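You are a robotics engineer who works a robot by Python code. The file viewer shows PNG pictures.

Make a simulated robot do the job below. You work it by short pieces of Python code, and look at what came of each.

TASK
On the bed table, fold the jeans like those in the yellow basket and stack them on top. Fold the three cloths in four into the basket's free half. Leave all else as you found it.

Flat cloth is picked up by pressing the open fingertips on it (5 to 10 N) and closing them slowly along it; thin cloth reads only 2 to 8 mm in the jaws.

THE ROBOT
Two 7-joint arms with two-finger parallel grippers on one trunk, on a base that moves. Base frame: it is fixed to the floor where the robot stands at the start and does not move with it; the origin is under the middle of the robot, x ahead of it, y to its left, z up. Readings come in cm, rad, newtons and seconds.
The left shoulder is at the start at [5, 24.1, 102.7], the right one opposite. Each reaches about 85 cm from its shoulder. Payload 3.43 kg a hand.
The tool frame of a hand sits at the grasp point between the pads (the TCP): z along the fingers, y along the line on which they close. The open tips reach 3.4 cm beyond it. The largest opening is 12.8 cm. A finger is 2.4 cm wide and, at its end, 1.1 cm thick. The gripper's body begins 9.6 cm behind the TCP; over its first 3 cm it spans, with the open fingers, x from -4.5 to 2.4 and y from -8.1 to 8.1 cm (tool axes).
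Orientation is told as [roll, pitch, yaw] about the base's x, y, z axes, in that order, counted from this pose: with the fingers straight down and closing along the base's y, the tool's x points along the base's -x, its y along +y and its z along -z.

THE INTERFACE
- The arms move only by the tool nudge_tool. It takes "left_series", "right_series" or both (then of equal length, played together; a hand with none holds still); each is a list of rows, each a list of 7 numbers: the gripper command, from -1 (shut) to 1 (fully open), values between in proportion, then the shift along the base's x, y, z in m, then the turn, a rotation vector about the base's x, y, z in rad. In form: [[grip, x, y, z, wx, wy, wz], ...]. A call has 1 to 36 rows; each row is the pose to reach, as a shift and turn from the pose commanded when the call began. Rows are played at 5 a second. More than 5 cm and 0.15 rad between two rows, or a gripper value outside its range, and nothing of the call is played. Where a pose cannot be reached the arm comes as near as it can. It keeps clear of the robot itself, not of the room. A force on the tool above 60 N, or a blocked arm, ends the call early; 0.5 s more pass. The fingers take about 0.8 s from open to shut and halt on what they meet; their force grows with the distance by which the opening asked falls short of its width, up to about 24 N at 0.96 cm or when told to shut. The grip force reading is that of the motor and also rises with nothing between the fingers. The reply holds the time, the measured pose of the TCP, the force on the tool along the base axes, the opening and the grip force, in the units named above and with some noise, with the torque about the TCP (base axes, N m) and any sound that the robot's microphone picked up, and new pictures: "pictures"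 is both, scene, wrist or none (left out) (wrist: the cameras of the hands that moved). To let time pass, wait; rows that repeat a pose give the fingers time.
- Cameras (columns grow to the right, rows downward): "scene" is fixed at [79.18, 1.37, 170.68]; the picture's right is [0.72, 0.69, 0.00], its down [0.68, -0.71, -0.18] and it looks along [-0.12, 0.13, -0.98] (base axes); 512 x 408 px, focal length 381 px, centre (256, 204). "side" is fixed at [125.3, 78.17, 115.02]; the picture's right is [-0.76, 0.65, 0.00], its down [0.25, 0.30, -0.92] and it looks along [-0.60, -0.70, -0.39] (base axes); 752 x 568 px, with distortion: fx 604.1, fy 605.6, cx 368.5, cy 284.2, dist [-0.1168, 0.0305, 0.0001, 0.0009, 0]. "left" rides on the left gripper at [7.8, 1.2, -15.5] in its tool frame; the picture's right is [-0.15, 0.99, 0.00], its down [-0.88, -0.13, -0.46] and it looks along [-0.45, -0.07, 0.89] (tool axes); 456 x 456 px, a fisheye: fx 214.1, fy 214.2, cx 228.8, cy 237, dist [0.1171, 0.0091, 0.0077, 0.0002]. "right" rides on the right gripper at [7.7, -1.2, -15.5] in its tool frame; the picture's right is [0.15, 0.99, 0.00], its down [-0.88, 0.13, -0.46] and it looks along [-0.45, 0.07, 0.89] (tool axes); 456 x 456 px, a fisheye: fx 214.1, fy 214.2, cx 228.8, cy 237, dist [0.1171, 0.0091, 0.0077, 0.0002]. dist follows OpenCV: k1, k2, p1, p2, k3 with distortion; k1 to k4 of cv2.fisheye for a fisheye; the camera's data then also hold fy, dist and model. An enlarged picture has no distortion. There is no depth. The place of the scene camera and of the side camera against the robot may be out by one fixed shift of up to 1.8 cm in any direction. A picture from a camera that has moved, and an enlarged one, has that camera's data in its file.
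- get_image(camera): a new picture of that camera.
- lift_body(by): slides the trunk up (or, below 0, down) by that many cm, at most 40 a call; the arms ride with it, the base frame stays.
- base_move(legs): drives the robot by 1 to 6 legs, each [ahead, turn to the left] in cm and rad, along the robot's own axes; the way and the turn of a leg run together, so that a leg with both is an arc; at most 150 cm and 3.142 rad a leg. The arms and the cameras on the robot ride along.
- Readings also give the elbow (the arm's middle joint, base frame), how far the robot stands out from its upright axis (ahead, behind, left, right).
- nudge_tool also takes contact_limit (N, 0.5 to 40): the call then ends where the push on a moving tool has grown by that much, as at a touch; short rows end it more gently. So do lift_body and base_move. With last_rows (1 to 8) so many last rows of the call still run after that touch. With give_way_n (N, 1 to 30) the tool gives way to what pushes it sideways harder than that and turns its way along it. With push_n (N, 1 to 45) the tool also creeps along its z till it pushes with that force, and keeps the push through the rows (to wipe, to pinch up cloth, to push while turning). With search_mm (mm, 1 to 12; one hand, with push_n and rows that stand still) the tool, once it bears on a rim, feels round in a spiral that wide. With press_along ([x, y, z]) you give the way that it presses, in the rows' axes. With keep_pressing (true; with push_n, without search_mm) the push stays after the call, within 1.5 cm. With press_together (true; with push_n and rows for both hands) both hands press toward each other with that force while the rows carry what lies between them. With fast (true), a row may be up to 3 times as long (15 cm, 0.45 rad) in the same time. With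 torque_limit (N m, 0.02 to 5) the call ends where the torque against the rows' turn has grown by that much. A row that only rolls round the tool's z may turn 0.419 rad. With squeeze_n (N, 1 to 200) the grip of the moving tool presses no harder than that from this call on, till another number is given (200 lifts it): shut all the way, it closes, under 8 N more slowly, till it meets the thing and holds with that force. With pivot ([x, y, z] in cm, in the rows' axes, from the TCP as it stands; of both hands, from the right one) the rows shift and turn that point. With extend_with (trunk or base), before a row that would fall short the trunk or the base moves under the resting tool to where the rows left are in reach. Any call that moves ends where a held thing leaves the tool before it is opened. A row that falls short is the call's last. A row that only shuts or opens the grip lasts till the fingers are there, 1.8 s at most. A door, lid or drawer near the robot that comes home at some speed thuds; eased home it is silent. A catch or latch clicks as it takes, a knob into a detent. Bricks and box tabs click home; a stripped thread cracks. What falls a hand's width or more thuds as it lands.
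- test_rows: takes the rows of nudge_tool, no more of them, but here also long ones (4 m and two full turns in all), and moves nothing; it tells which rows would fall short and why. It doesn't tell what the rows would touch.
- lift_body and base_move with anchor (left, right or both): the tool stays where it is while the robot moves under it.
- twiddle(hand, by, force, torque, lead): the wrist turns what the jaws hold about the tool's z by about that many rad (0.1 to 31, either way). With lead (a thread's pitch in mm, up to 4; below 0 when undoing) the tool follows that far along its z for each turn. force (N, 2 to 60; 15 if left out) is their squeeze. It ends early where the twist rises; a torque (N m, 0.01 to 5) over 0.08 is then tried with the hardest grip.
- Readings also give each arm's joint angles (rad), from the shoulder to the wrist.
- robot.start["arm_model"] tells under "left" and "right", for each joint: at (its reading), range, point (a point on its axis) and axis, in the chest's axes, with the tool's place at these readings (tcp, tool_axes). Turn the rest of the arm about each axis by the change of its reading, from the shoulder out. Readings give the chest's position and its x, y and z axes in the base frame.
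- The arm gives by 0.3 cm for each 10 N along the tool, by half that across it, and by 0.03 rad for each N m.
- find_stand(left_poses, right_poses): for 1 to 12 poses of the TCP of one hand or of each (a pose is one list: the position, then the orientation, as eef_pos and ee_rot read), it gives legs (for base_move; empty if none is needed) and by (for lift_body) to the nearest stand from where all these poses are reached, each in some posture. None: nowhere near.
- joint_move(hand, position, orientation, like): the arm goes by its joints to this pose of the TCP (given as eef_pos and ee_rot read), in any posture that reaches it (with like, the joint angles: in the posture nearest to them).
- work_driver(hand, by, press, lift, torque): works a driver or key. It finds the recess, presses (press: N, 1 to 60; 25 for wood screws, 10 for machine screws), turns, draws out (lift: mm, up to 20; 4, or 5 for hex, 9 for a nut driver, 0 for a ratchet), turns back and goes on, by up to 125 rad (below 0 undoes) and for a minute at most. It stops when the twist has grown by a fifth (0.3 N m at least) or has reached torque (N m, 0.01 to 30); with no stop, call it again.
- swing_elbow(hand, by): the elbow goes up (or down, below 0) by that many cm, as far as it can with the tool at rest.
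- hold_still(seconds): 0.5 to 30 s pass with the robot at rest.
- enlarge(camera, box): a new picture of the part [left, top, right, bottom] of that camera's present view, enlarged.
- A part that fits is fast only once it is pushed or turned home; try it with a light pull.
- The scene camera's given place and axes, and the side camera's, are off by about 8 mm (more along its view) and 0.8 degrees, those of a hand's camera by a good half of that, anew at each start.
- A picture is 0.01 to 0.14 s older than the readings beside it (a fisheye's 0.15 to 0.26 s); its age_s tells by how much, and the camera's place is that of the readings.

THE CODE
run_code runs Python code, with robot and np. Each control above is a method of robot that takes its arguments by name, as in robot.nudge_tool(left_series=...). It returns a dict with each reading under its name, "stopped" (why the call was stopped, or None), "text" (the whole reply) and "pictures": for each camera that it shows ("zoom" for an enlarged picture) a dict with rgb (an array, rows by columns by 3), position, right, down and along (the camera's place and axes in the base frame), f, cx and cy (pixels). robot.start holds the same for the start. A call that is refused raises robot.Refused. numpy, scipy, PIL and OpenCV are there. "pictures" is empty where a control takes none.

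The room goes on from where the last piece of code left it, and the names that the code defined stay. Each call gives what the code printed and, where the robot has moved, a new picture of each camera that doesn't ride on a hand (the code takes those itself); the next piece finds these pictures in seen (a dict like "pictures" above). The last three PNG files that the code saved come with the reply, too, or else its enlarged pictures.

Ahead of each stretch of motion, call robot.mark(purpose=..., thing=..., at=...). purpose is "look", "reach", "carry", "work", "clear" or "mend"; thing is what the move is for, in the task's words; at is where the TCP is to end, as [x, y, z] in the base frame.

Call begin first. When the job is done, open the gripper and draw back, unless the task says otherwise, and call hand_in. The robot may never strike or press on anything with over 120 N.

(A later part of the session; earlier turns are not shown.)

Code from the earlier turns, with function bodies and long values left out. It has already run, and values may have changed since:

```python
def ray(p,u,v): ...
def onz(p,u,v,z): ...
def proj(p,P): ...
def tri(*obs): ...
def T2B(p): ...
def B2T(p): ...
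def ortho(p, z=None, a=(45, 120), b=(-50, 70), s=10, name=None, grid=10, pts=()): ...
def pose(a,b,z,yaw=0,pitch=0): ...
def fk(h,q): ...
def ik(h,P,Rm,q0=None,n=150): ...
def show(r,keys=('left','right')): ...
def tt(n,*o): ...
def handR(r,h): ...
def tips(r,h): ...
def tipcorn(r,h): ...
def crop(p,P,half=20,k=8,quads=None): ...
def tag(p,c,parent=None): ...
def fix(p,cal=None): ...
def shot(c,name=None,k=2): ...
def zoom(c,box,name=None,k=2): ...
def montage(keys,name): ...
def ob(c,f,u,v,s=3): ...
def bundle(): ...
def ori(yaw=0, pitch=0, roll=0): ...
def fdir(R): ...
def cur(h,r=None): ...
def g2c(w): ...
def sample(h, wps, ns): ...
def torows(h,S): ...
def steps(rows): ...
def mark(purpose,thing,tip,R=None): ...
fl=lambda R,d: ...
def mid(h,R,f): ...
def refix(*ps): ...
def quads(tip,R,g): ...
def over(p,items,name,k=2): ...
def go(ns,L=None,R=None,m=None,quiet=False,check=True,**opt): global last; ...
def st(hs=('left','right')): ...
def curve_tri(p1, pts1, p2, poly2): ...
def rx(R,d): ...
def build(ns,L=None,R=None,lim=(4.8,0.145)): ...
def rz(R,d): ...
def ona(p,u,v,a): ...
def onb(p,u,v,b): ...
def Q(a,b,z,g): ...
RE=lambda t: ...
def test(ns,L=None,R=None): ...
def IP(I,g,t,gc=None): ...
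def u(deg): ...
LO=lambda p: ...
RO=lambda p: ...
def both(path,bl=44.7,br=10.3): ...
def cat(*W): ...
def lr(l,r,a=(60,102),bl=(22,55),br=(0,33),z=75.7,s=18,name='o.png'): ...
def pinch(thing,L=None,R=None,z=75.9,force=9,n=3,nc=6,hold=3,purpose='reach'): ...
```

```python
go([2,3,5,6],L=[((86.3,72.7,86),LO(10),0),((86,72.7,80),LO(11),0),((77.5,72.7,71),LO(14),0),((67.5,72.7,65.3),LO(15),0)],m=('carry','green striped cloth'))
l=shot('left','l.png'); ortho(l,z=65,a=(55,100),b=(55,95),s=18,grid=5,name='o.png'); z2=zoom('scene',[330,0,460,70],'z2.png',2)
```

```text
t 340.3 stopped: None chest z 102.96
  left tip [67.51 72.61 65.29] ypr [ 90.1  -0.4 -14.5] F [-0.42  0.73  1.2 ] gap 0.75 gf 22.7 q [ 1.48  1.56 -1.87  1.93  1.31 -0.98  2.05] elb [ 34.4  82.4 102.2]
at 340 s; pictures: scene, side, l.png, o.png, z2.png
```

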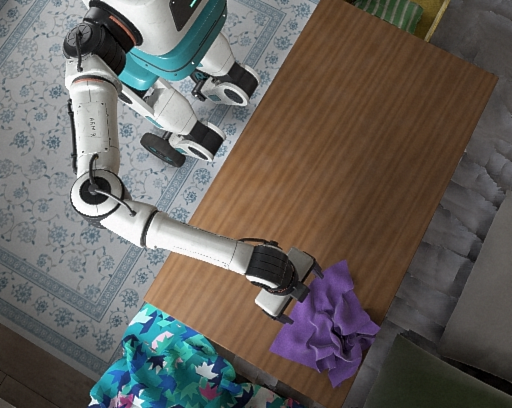

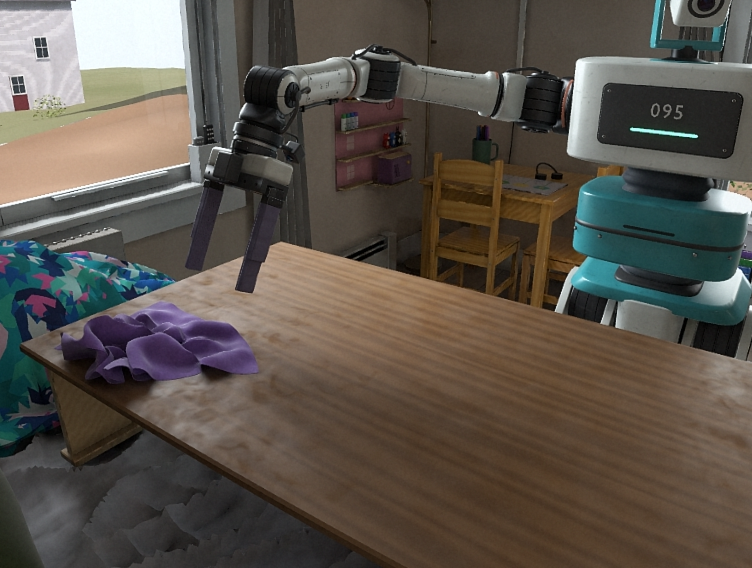

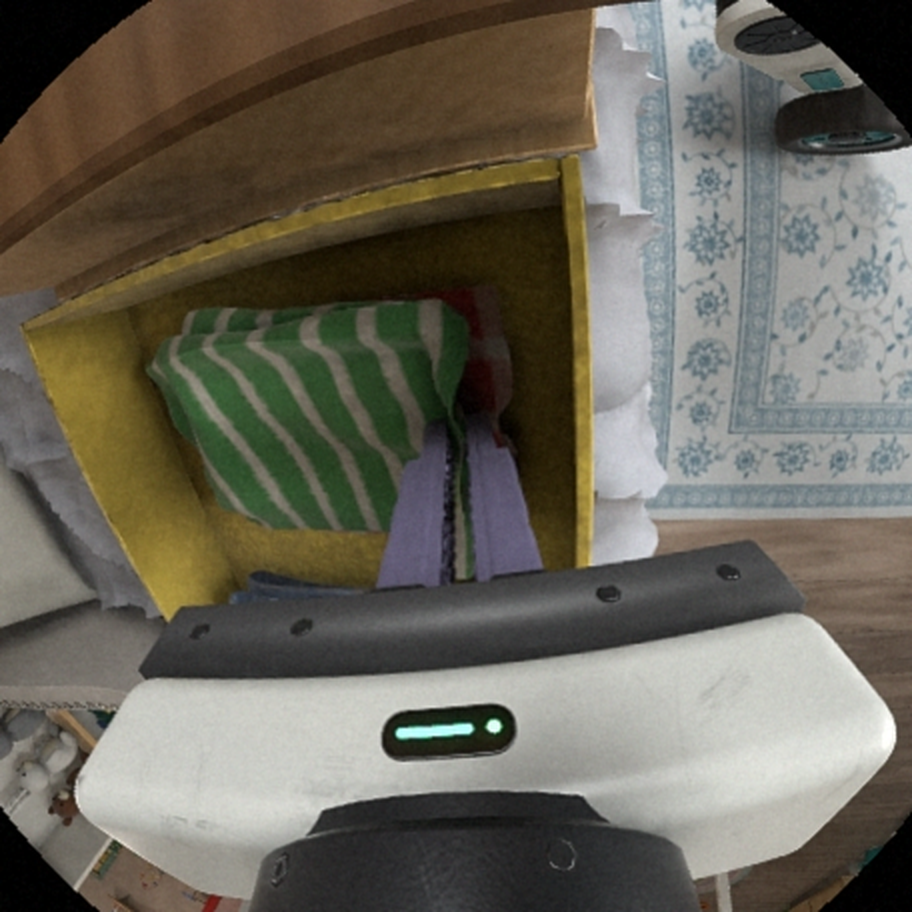

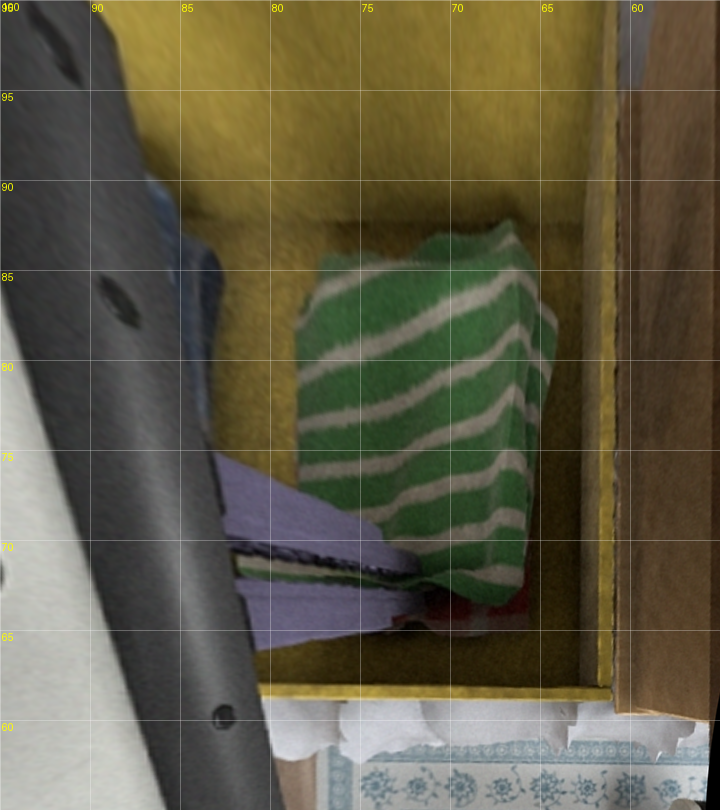

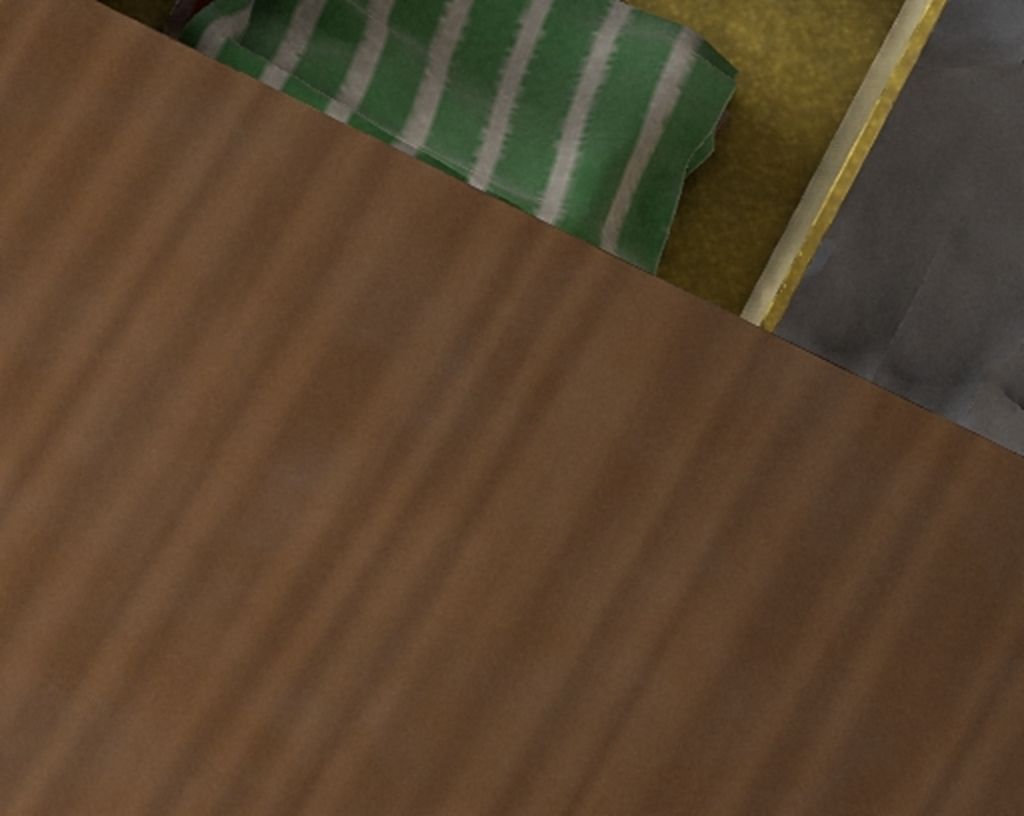

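```python
zl=zoom('left',[60,120,260,290],'zl.png',2.5); z2=zoom('scene',[345,0,430,45],'z2.png',2.5)
```

```text
at 340 s; pictures: zl.png, z2.png
```

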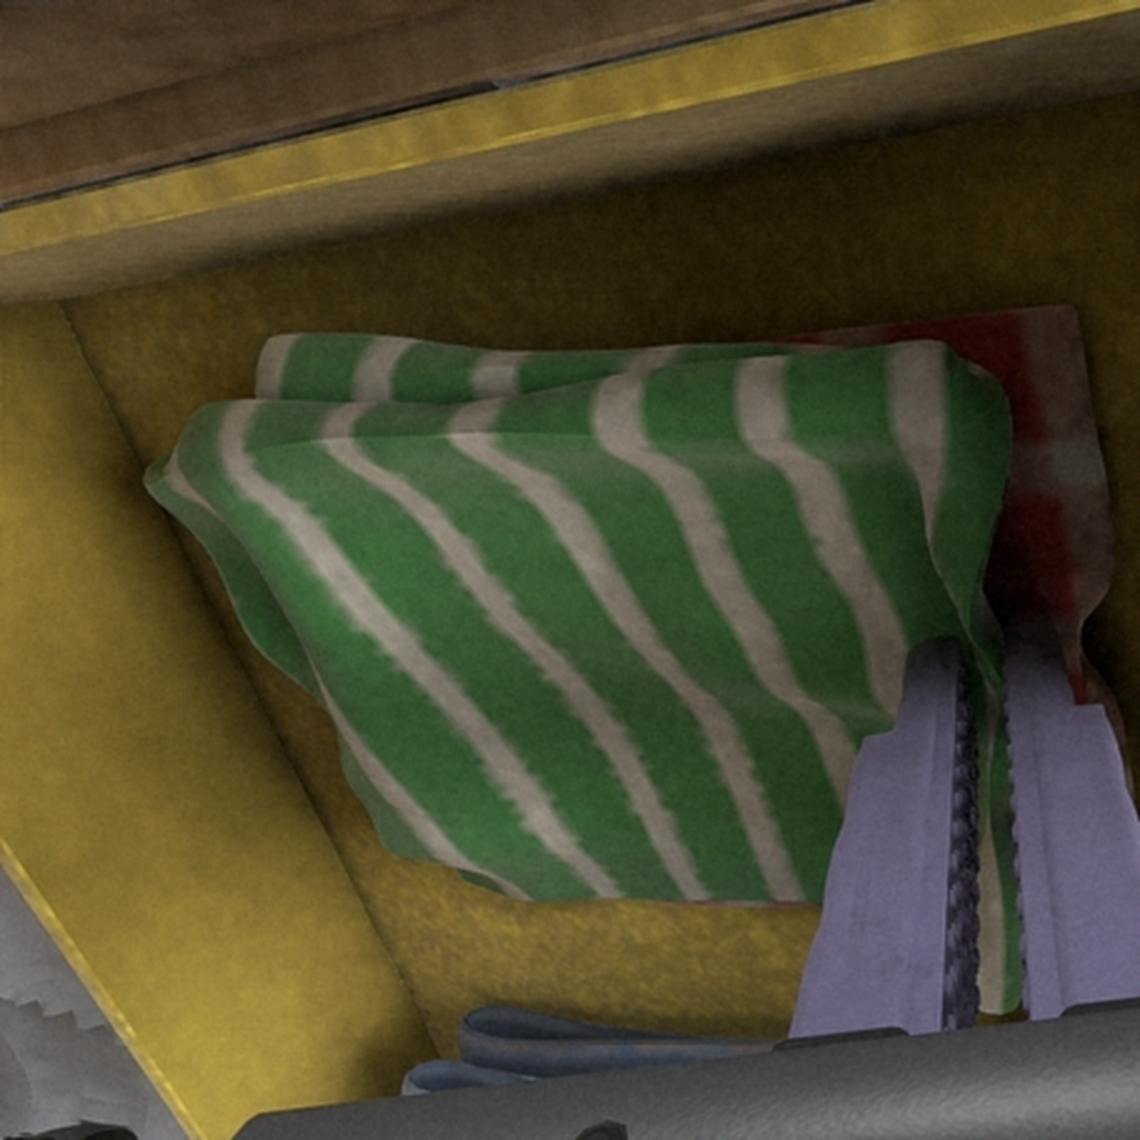

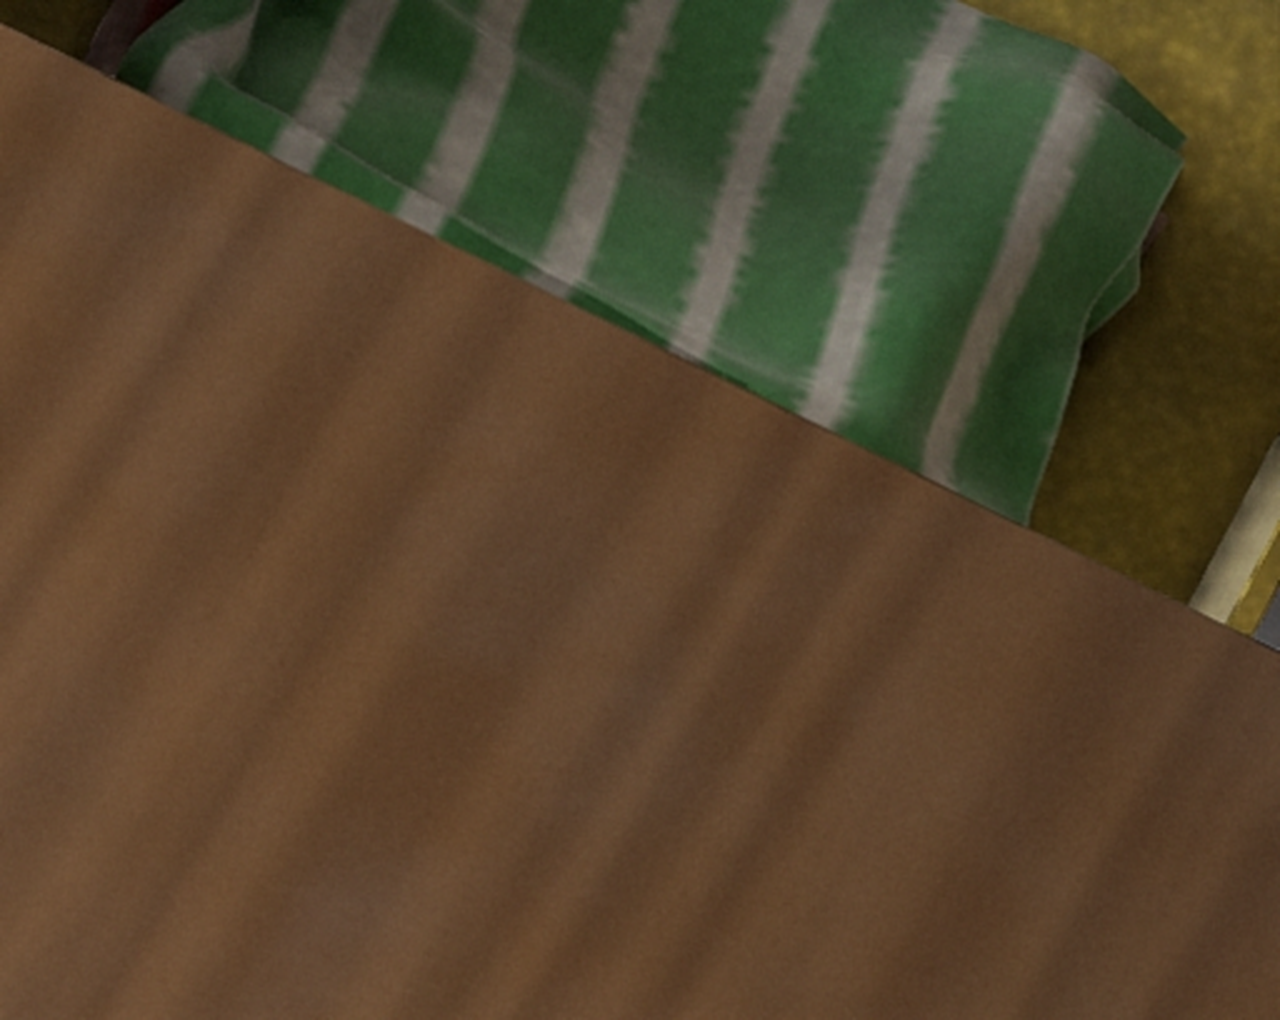

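```python
go([1,3],L=[((67.1,72.7,65.3),LO(15),0),((68.2,72.7,65.8),LO(15),3.0)],m=('carry','green striped cloth'),quiet=True)
go([2,4],L=[((67.2,72.7,69.5),LO(13),3.2),((70,71.5,82),LO(3),4)],m=('clear','green striped cloth'))
l=shot('left','l.png'); zl=zoom('left',[100,90,300,290],'zl.png',2); zs=zoom('scene',[330,0,460,70],'z1.png',2)
```

```text
t 343.4 stopped: None chest z 102.57
  left tip [69.96 71.46 82.01] ypr [90.   0.2 -3.1] F [ 0.77 -0.21  1.2 ] gap 4.06 gf 0.0 q [ 1.87  1.35 -1.72  1.74  1.63 -1.66  1.97] elb [ 40.4   81.21 104.8 ]
at 343 s; pictures: scene, side, l.png, zl.png, z1.png
```

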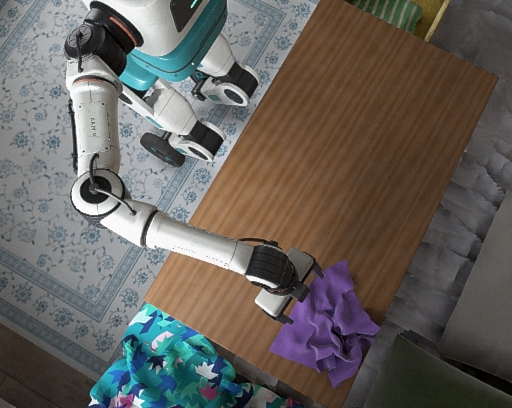

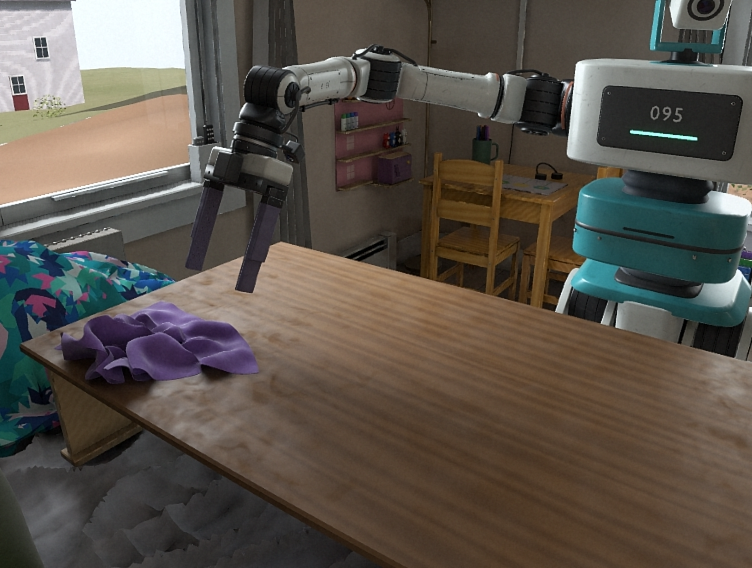

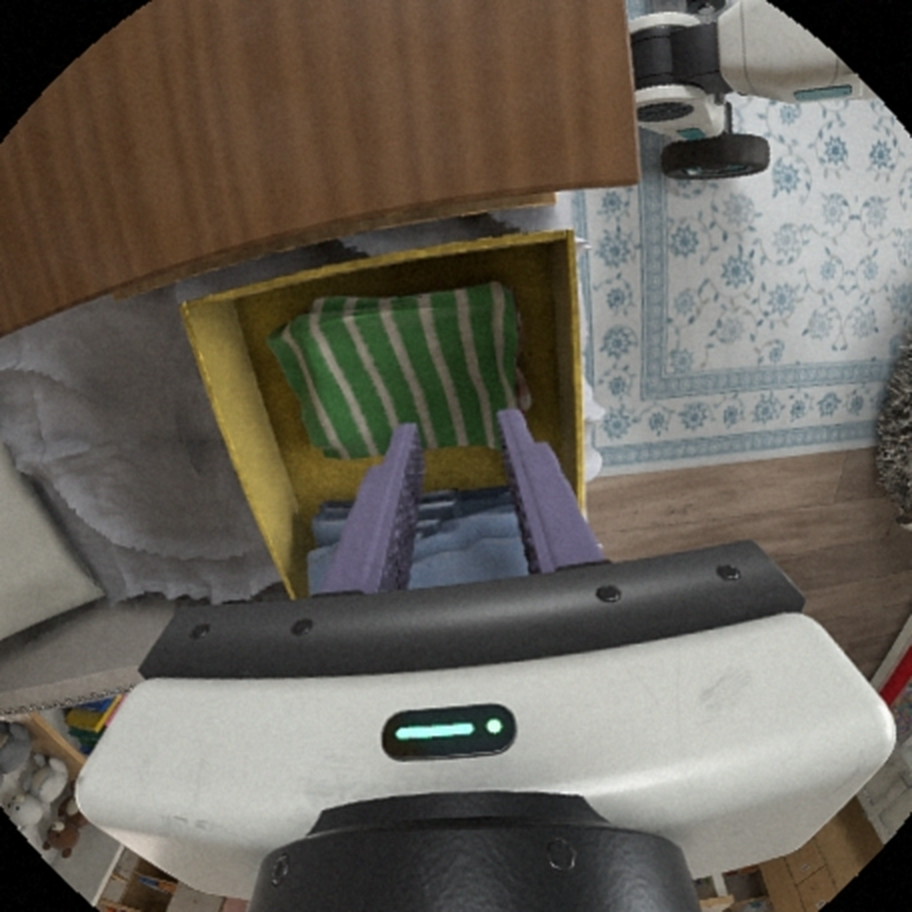

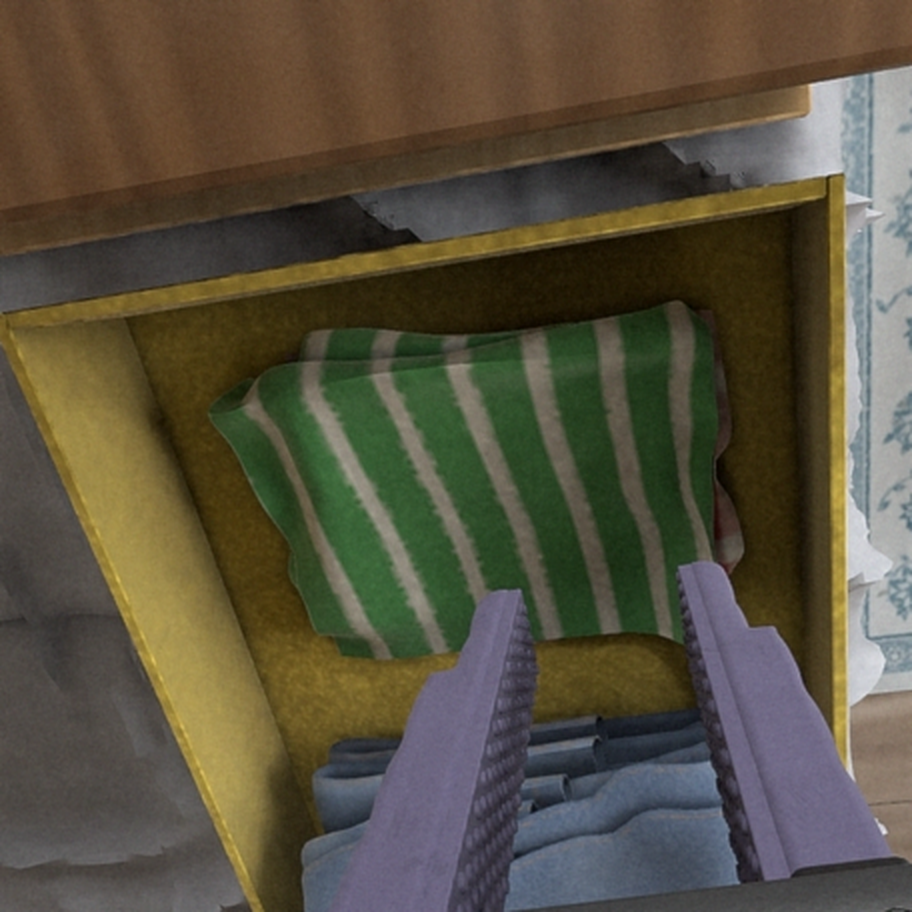

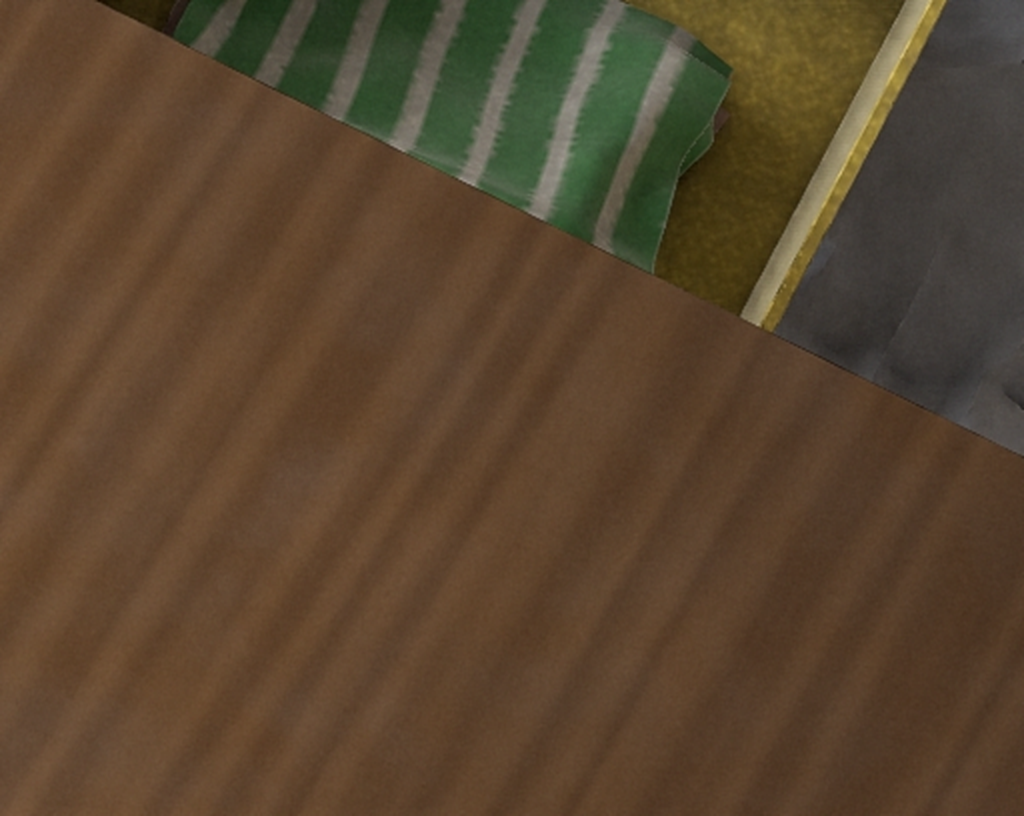

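```python
from scipy.interpolate import splprep,splev
P=np.array([(95.1,-19),(87,-18.2),(79.5,-13.5),(75,-4),(73.8,8),(74.3,20),(76,33)])
tck,_=splprep(P.T,s=0,k=3); uu=np.linspace(0,1,400); C=np.array(splev(uu,tck)).T
s=np.r_[0,np.cumsum(np.linalg.norm(np.diff(C,axis=0),axis=1))]
tail=C[0]+np.array([np.cos(np.radians(-7)),np.sin(np.radians(-7))])*12; yaw=[]
for i,c in enumerate(C):
    Lg=min(12+0.5*s[i],21); d=tail-c; tail=c+d/np.linalg.norm(d)*min(Lg,np.linalg.norm(d)); yaw.append(np.degrees(np.arctan2(d[1],d[0])))
yaw=np.array(yaw); N=28; W=[]
for k in range(1,N+1):
    i=np.searchsorted(s,s[-1]*k/N-1e-6); pt=np.interp(s[i],[0,24],[25,0])
    W.append(((C[i][0],C[i][1],75.95+1.2*np.sin(np.radians(pt))),ori(yaw[i],pt),11))
print(s[-1],[round(yaw[np.searchsorted(s,s[-1]*k/7-1e-6)]) for k in range(8)])
W0=((95.1,-19,76.46),ori(-7,25),11)
test([3]+[1]*N,R=[W0]+W)
```

```text
64.993654914276 [-7, -8, -19, -35, -51, -65, -75, -83]
[31] every row is in reach
at 343 s; pictures: scene, side
```

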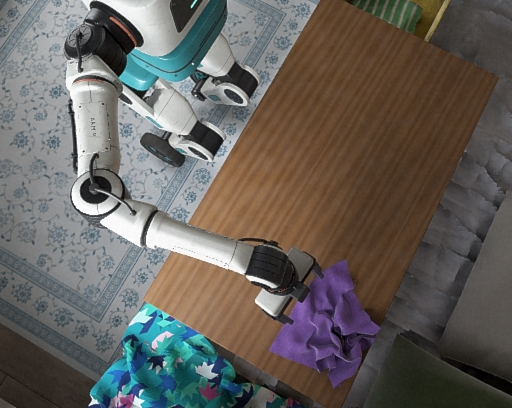

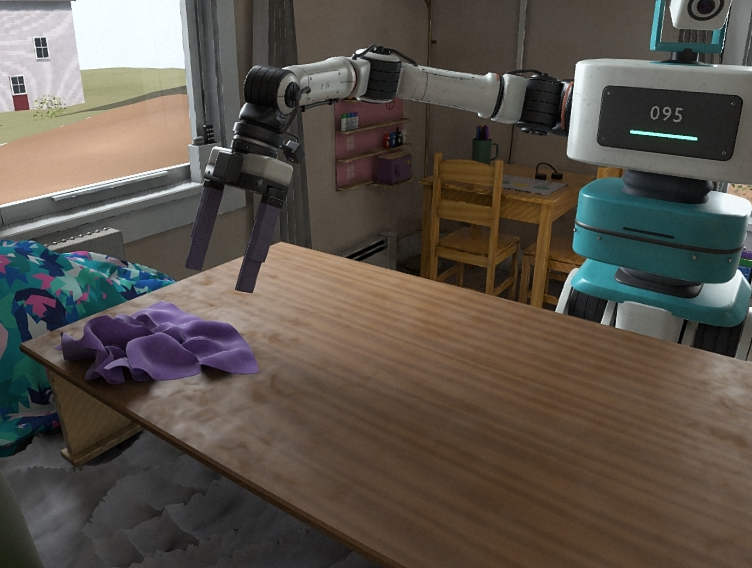

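```python
go([4],R=[W0],m=('reach','purple cloth'),quiet=True)
go([3]+[1]*N,R=[(None,None,11)]+W,m=('carry','purple cloth'),push_n=7,press_along=[0,0,-1])
z1=zoom('side',[260,230,752,520],'z1.png',2); r=shot('right','r.png')
```

```text
t 351.4 stopped: None chest z 102.57
  right tip [76.03 32.94 75.66] ypr [-82.9   0.    0.1] F [-0.79 -2.17  5.2 ] gap 11.02 gf 0.2 q [ 1.69 -0.08 -1.77  1.08 -1.37  1.45 -0.58] elb [ 61.2   7.  105.9]
at 351 s; pictures: scene, side, z1.png, r.png
```

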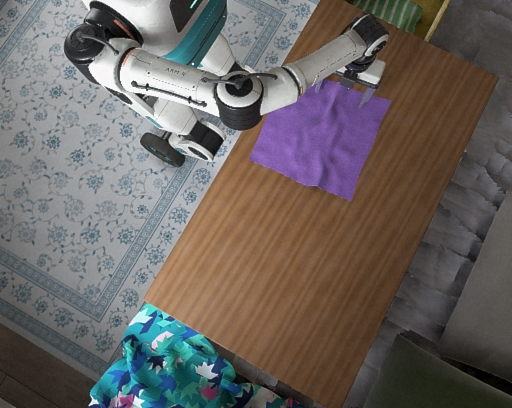

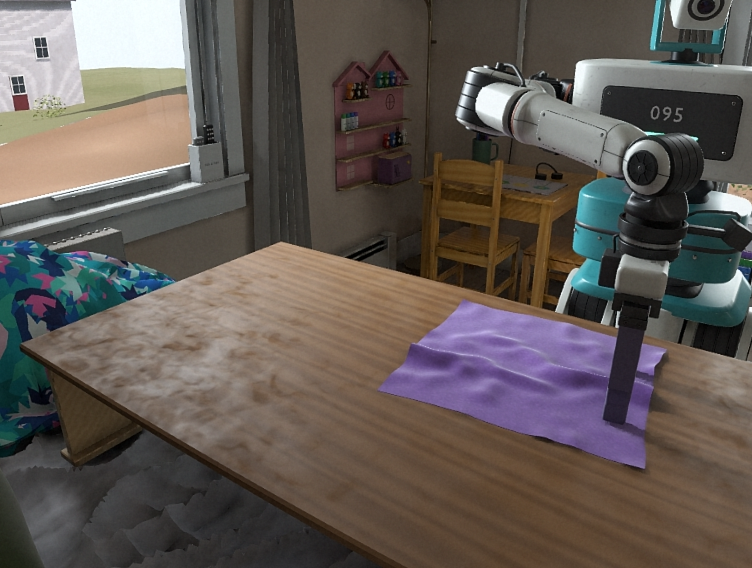

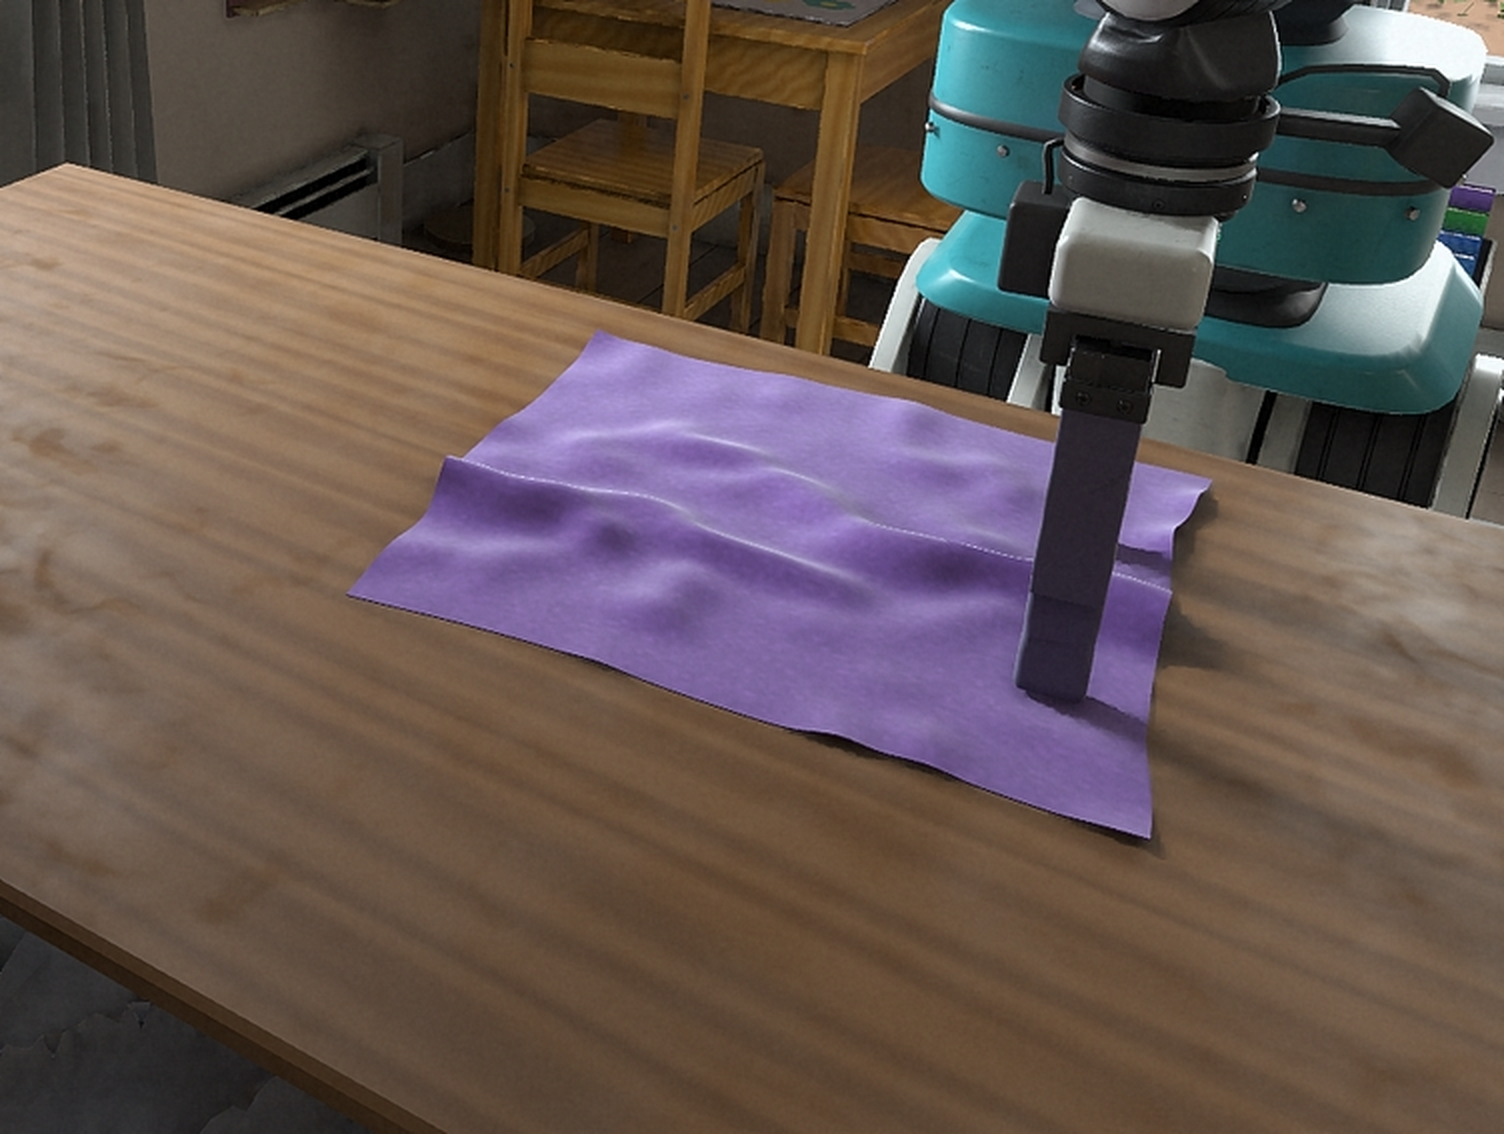

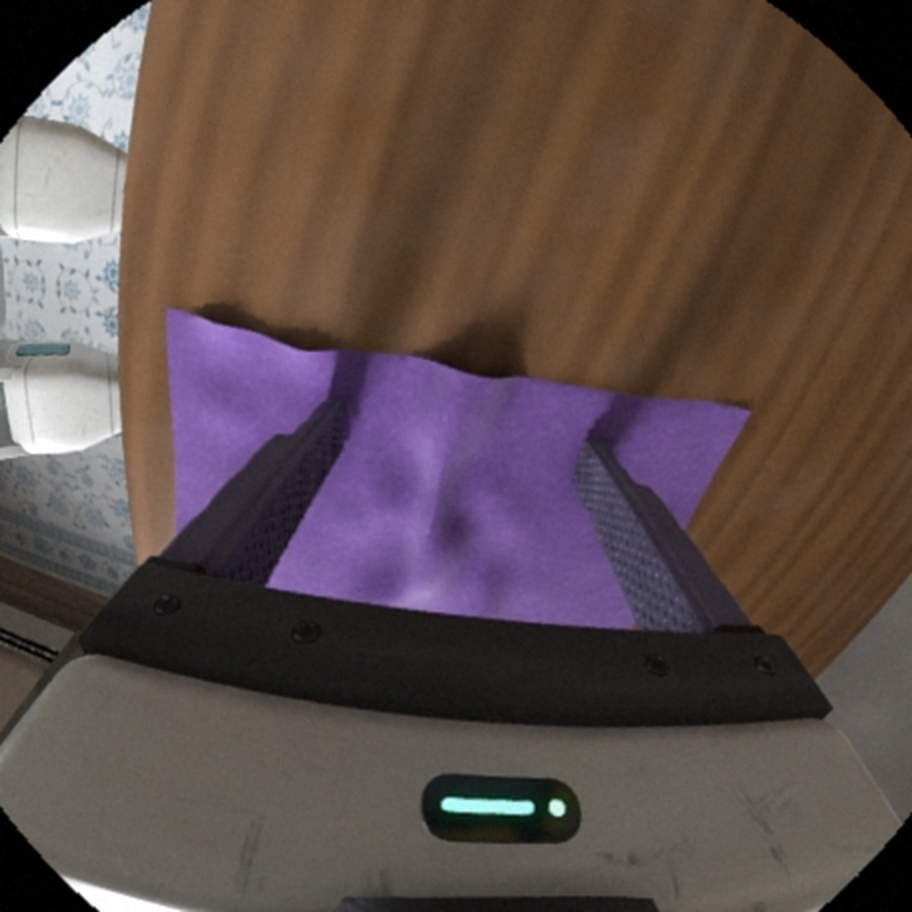

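```python
go([2,9],L=[((71,69,83),LO(2),4),((76.5,34.5,81.5),ori(95),4)],R=[((76,32,80.5),ori(-84),10),((77,9,81.5),ori(-88),4)],m=('reach','purple cloth'))
l=shot('left');r=shot('right');lr(l,r,a=(56,96),bl=(12,45),br=(0,33)); z1=zoom('side',[360,280,700,490],'z1.png',2)
```

```text
t 354.5 stopped: None chest z 102.63
  left tip [76.56 34.54 81.39] ypr [95.2 -0.2 -0.1] F [-0.08 -0.29  0.  ] gap 4.06 gf 0.0 q [ 1.77  0.37 -1.68  1.45  1.76 -1.55  2.75] elb [ 60.76  60.23 108.4 ]
  right tip [76.96  9.07 81.2 ] ypr [-88.   -0.1   0.4] F [-1.39 -2.11  1.  ] gap 4.03 gf 0.0 q [ 1.83  0.59 -1.77  1.52 -1.36  1.52 -0.72] elb [ 56.28 -12.91 109.  ]
at 355 s; pictures: scene, side, o.png, z1.png
```

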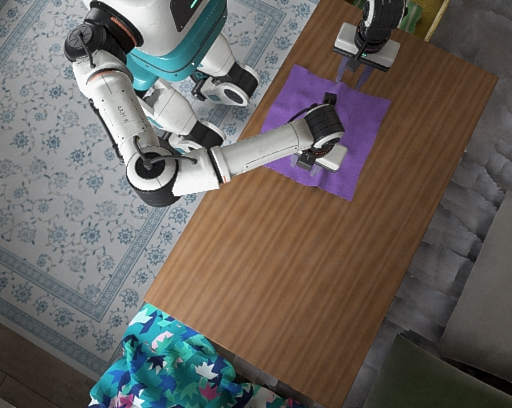

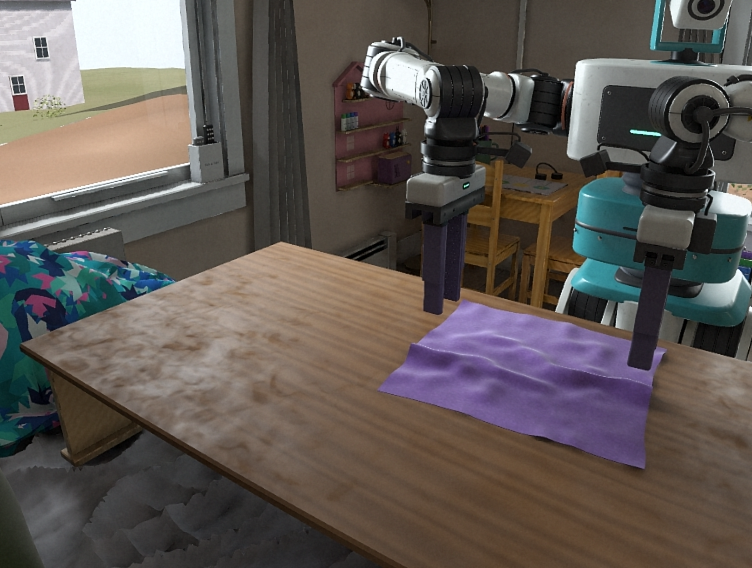

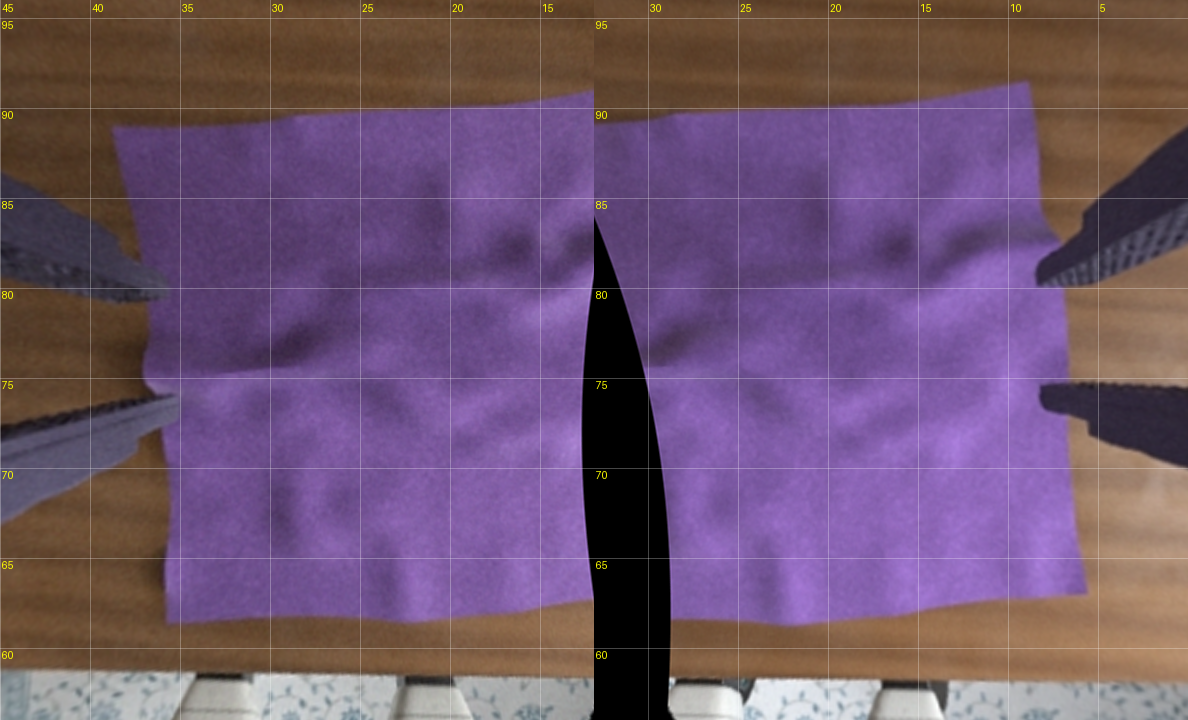

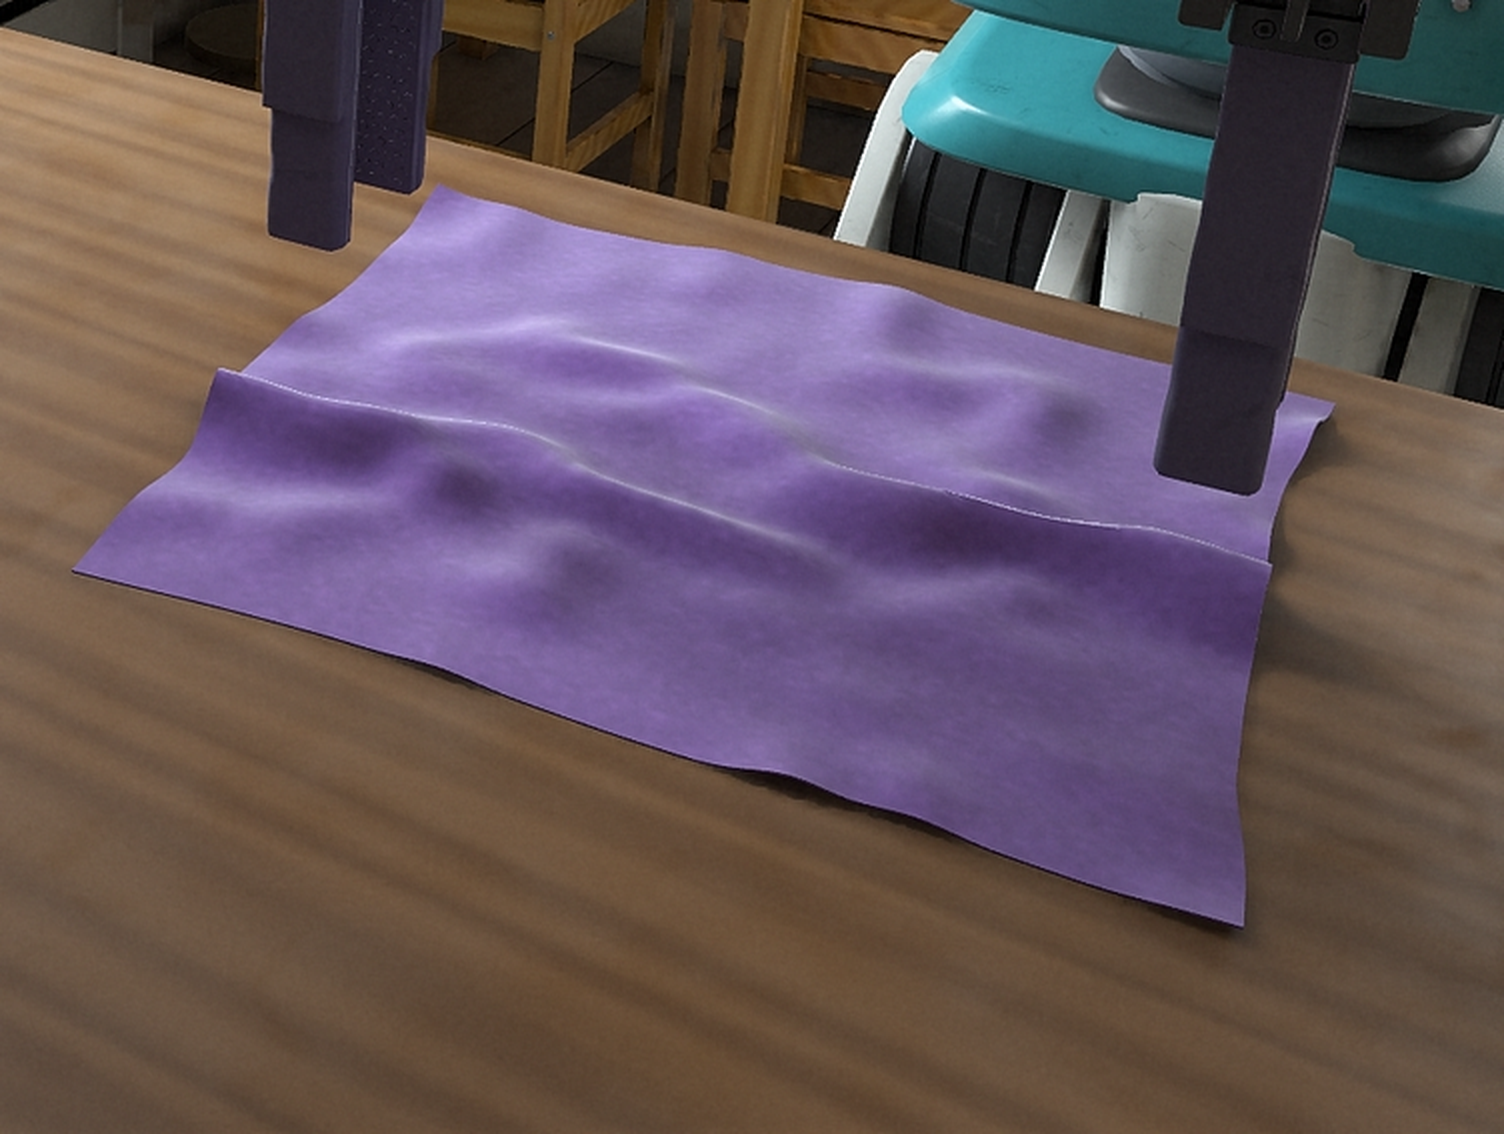

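```python
pinch('purple cloth',L=(75.25,34.1,ori(95.5),4.0),R=(77.85,9.3,ori(-84),4.0),z=75.8,n=4)
l=shot('left');r=shot('right');lr(l,r,a=(56,96),bl=(12,45),br=(0,33))
```

```text
t 360.0 stopped: None chest z 102.64
  left tip [75.29 34.03 75.71] ypr [95.6 -0.3 -0.2] F [ 1.02 -1.62 10.6 ] gap 0.2 gf 24.3 q [ 1.67  0.38 -1.72  1.51  1.67 -1.47  2.81] elb [ 61.15  60.54 105.4 ]
  right tip [77.92  9.32 75.7 ] ypr [-84.3   0.3   0.1] F [ 0.7 -0.5  8.7] gap 0.2 gf 23.7 q [ 1.72  0.56 -1.8   1.48 -1.43  1.44 -0.8 ] elb [ 57.33 -12.05 106.3 ]
at 360 s; pictures: scene, side, o.png
```

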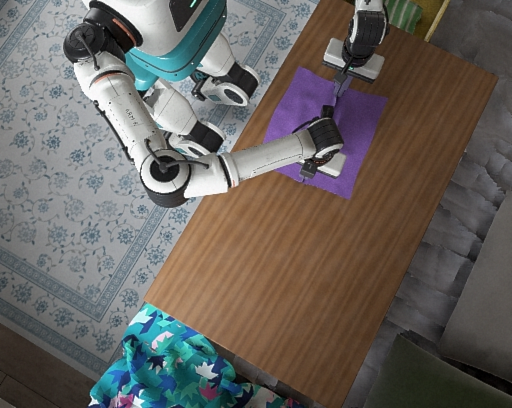

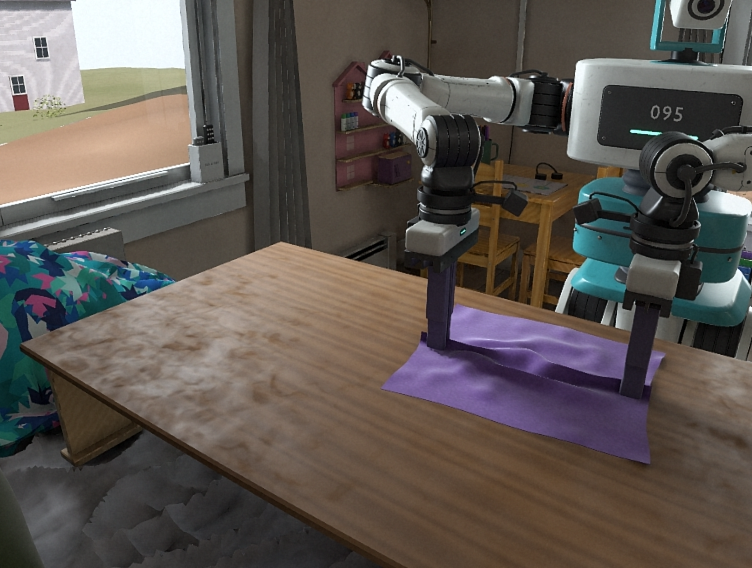

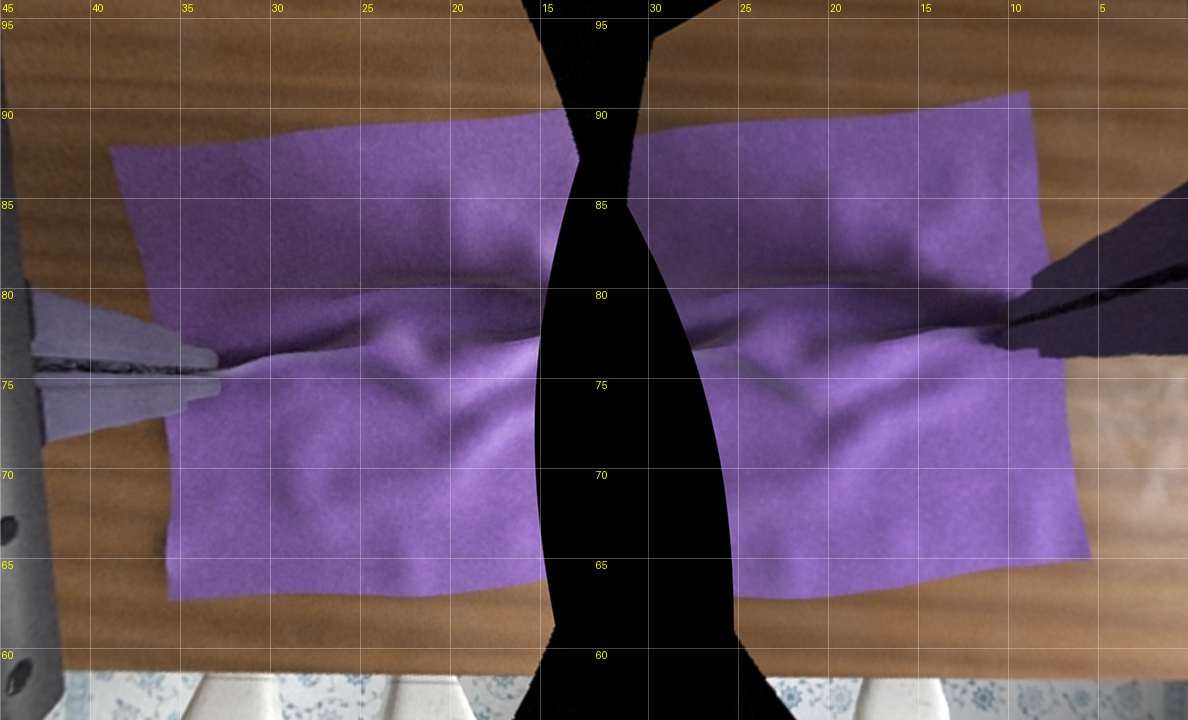

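```python
test([2,3,2,2,2,2],**both([(78,82,3,0),(82,92,10,0),(80.5,88,13,0),(73.5,81.3,21,0),(67.8,76.9,27,0),(66.6,81,25,3.5)],39,13.7))
go([3,6],L=[((76,34.6,81),fl(ori(94.5),3),0),((82,39,92),LO(10),0)],R=[((78.2,9.6,81),fl(ori(-85),3),0),((82,13.7,92),RO(10),0)],m=('work','purple cloth'))
z1=zoom('side',[400,190,752,460],'z1.png',2);l=shot('left','l.png')
```

```text
[13, 13] left hand would fall short: row 13 (row 13: joint 6, 7 at its end (1 is at the shoulder); short by 2.2 cm and 0.017 rad; another posture of the arm reaches the last pose; with extend_with the robot looks for a place from which the rows are in reach)
t 362.4 stopped: None chest z 102.62
  left tip [81.95 39.11 91.49] ypr [90.2  0.7 -9.8] F [ 0.38 -0.52  0.5 ] gap 0.2 gf 24.3 q [ 1.91  0.43 -1.6   1.36  1.7  -1.66  2.52] elb [ 59.16  62.   112.3 ]
  right tip [81.94 13.63 91.47] ypr [-89.7  -0.    9.8] F [-2.05  2.41  1.5 ] gap 0.2 gf 24.6 q [ 1.95  0.43 -1.66  1.33 -1.38  1.61 -0.69] elb [ 57.4   -8.34 113.1 ]
at 363 s; pictures: scene, side, z1.png, l.png
```

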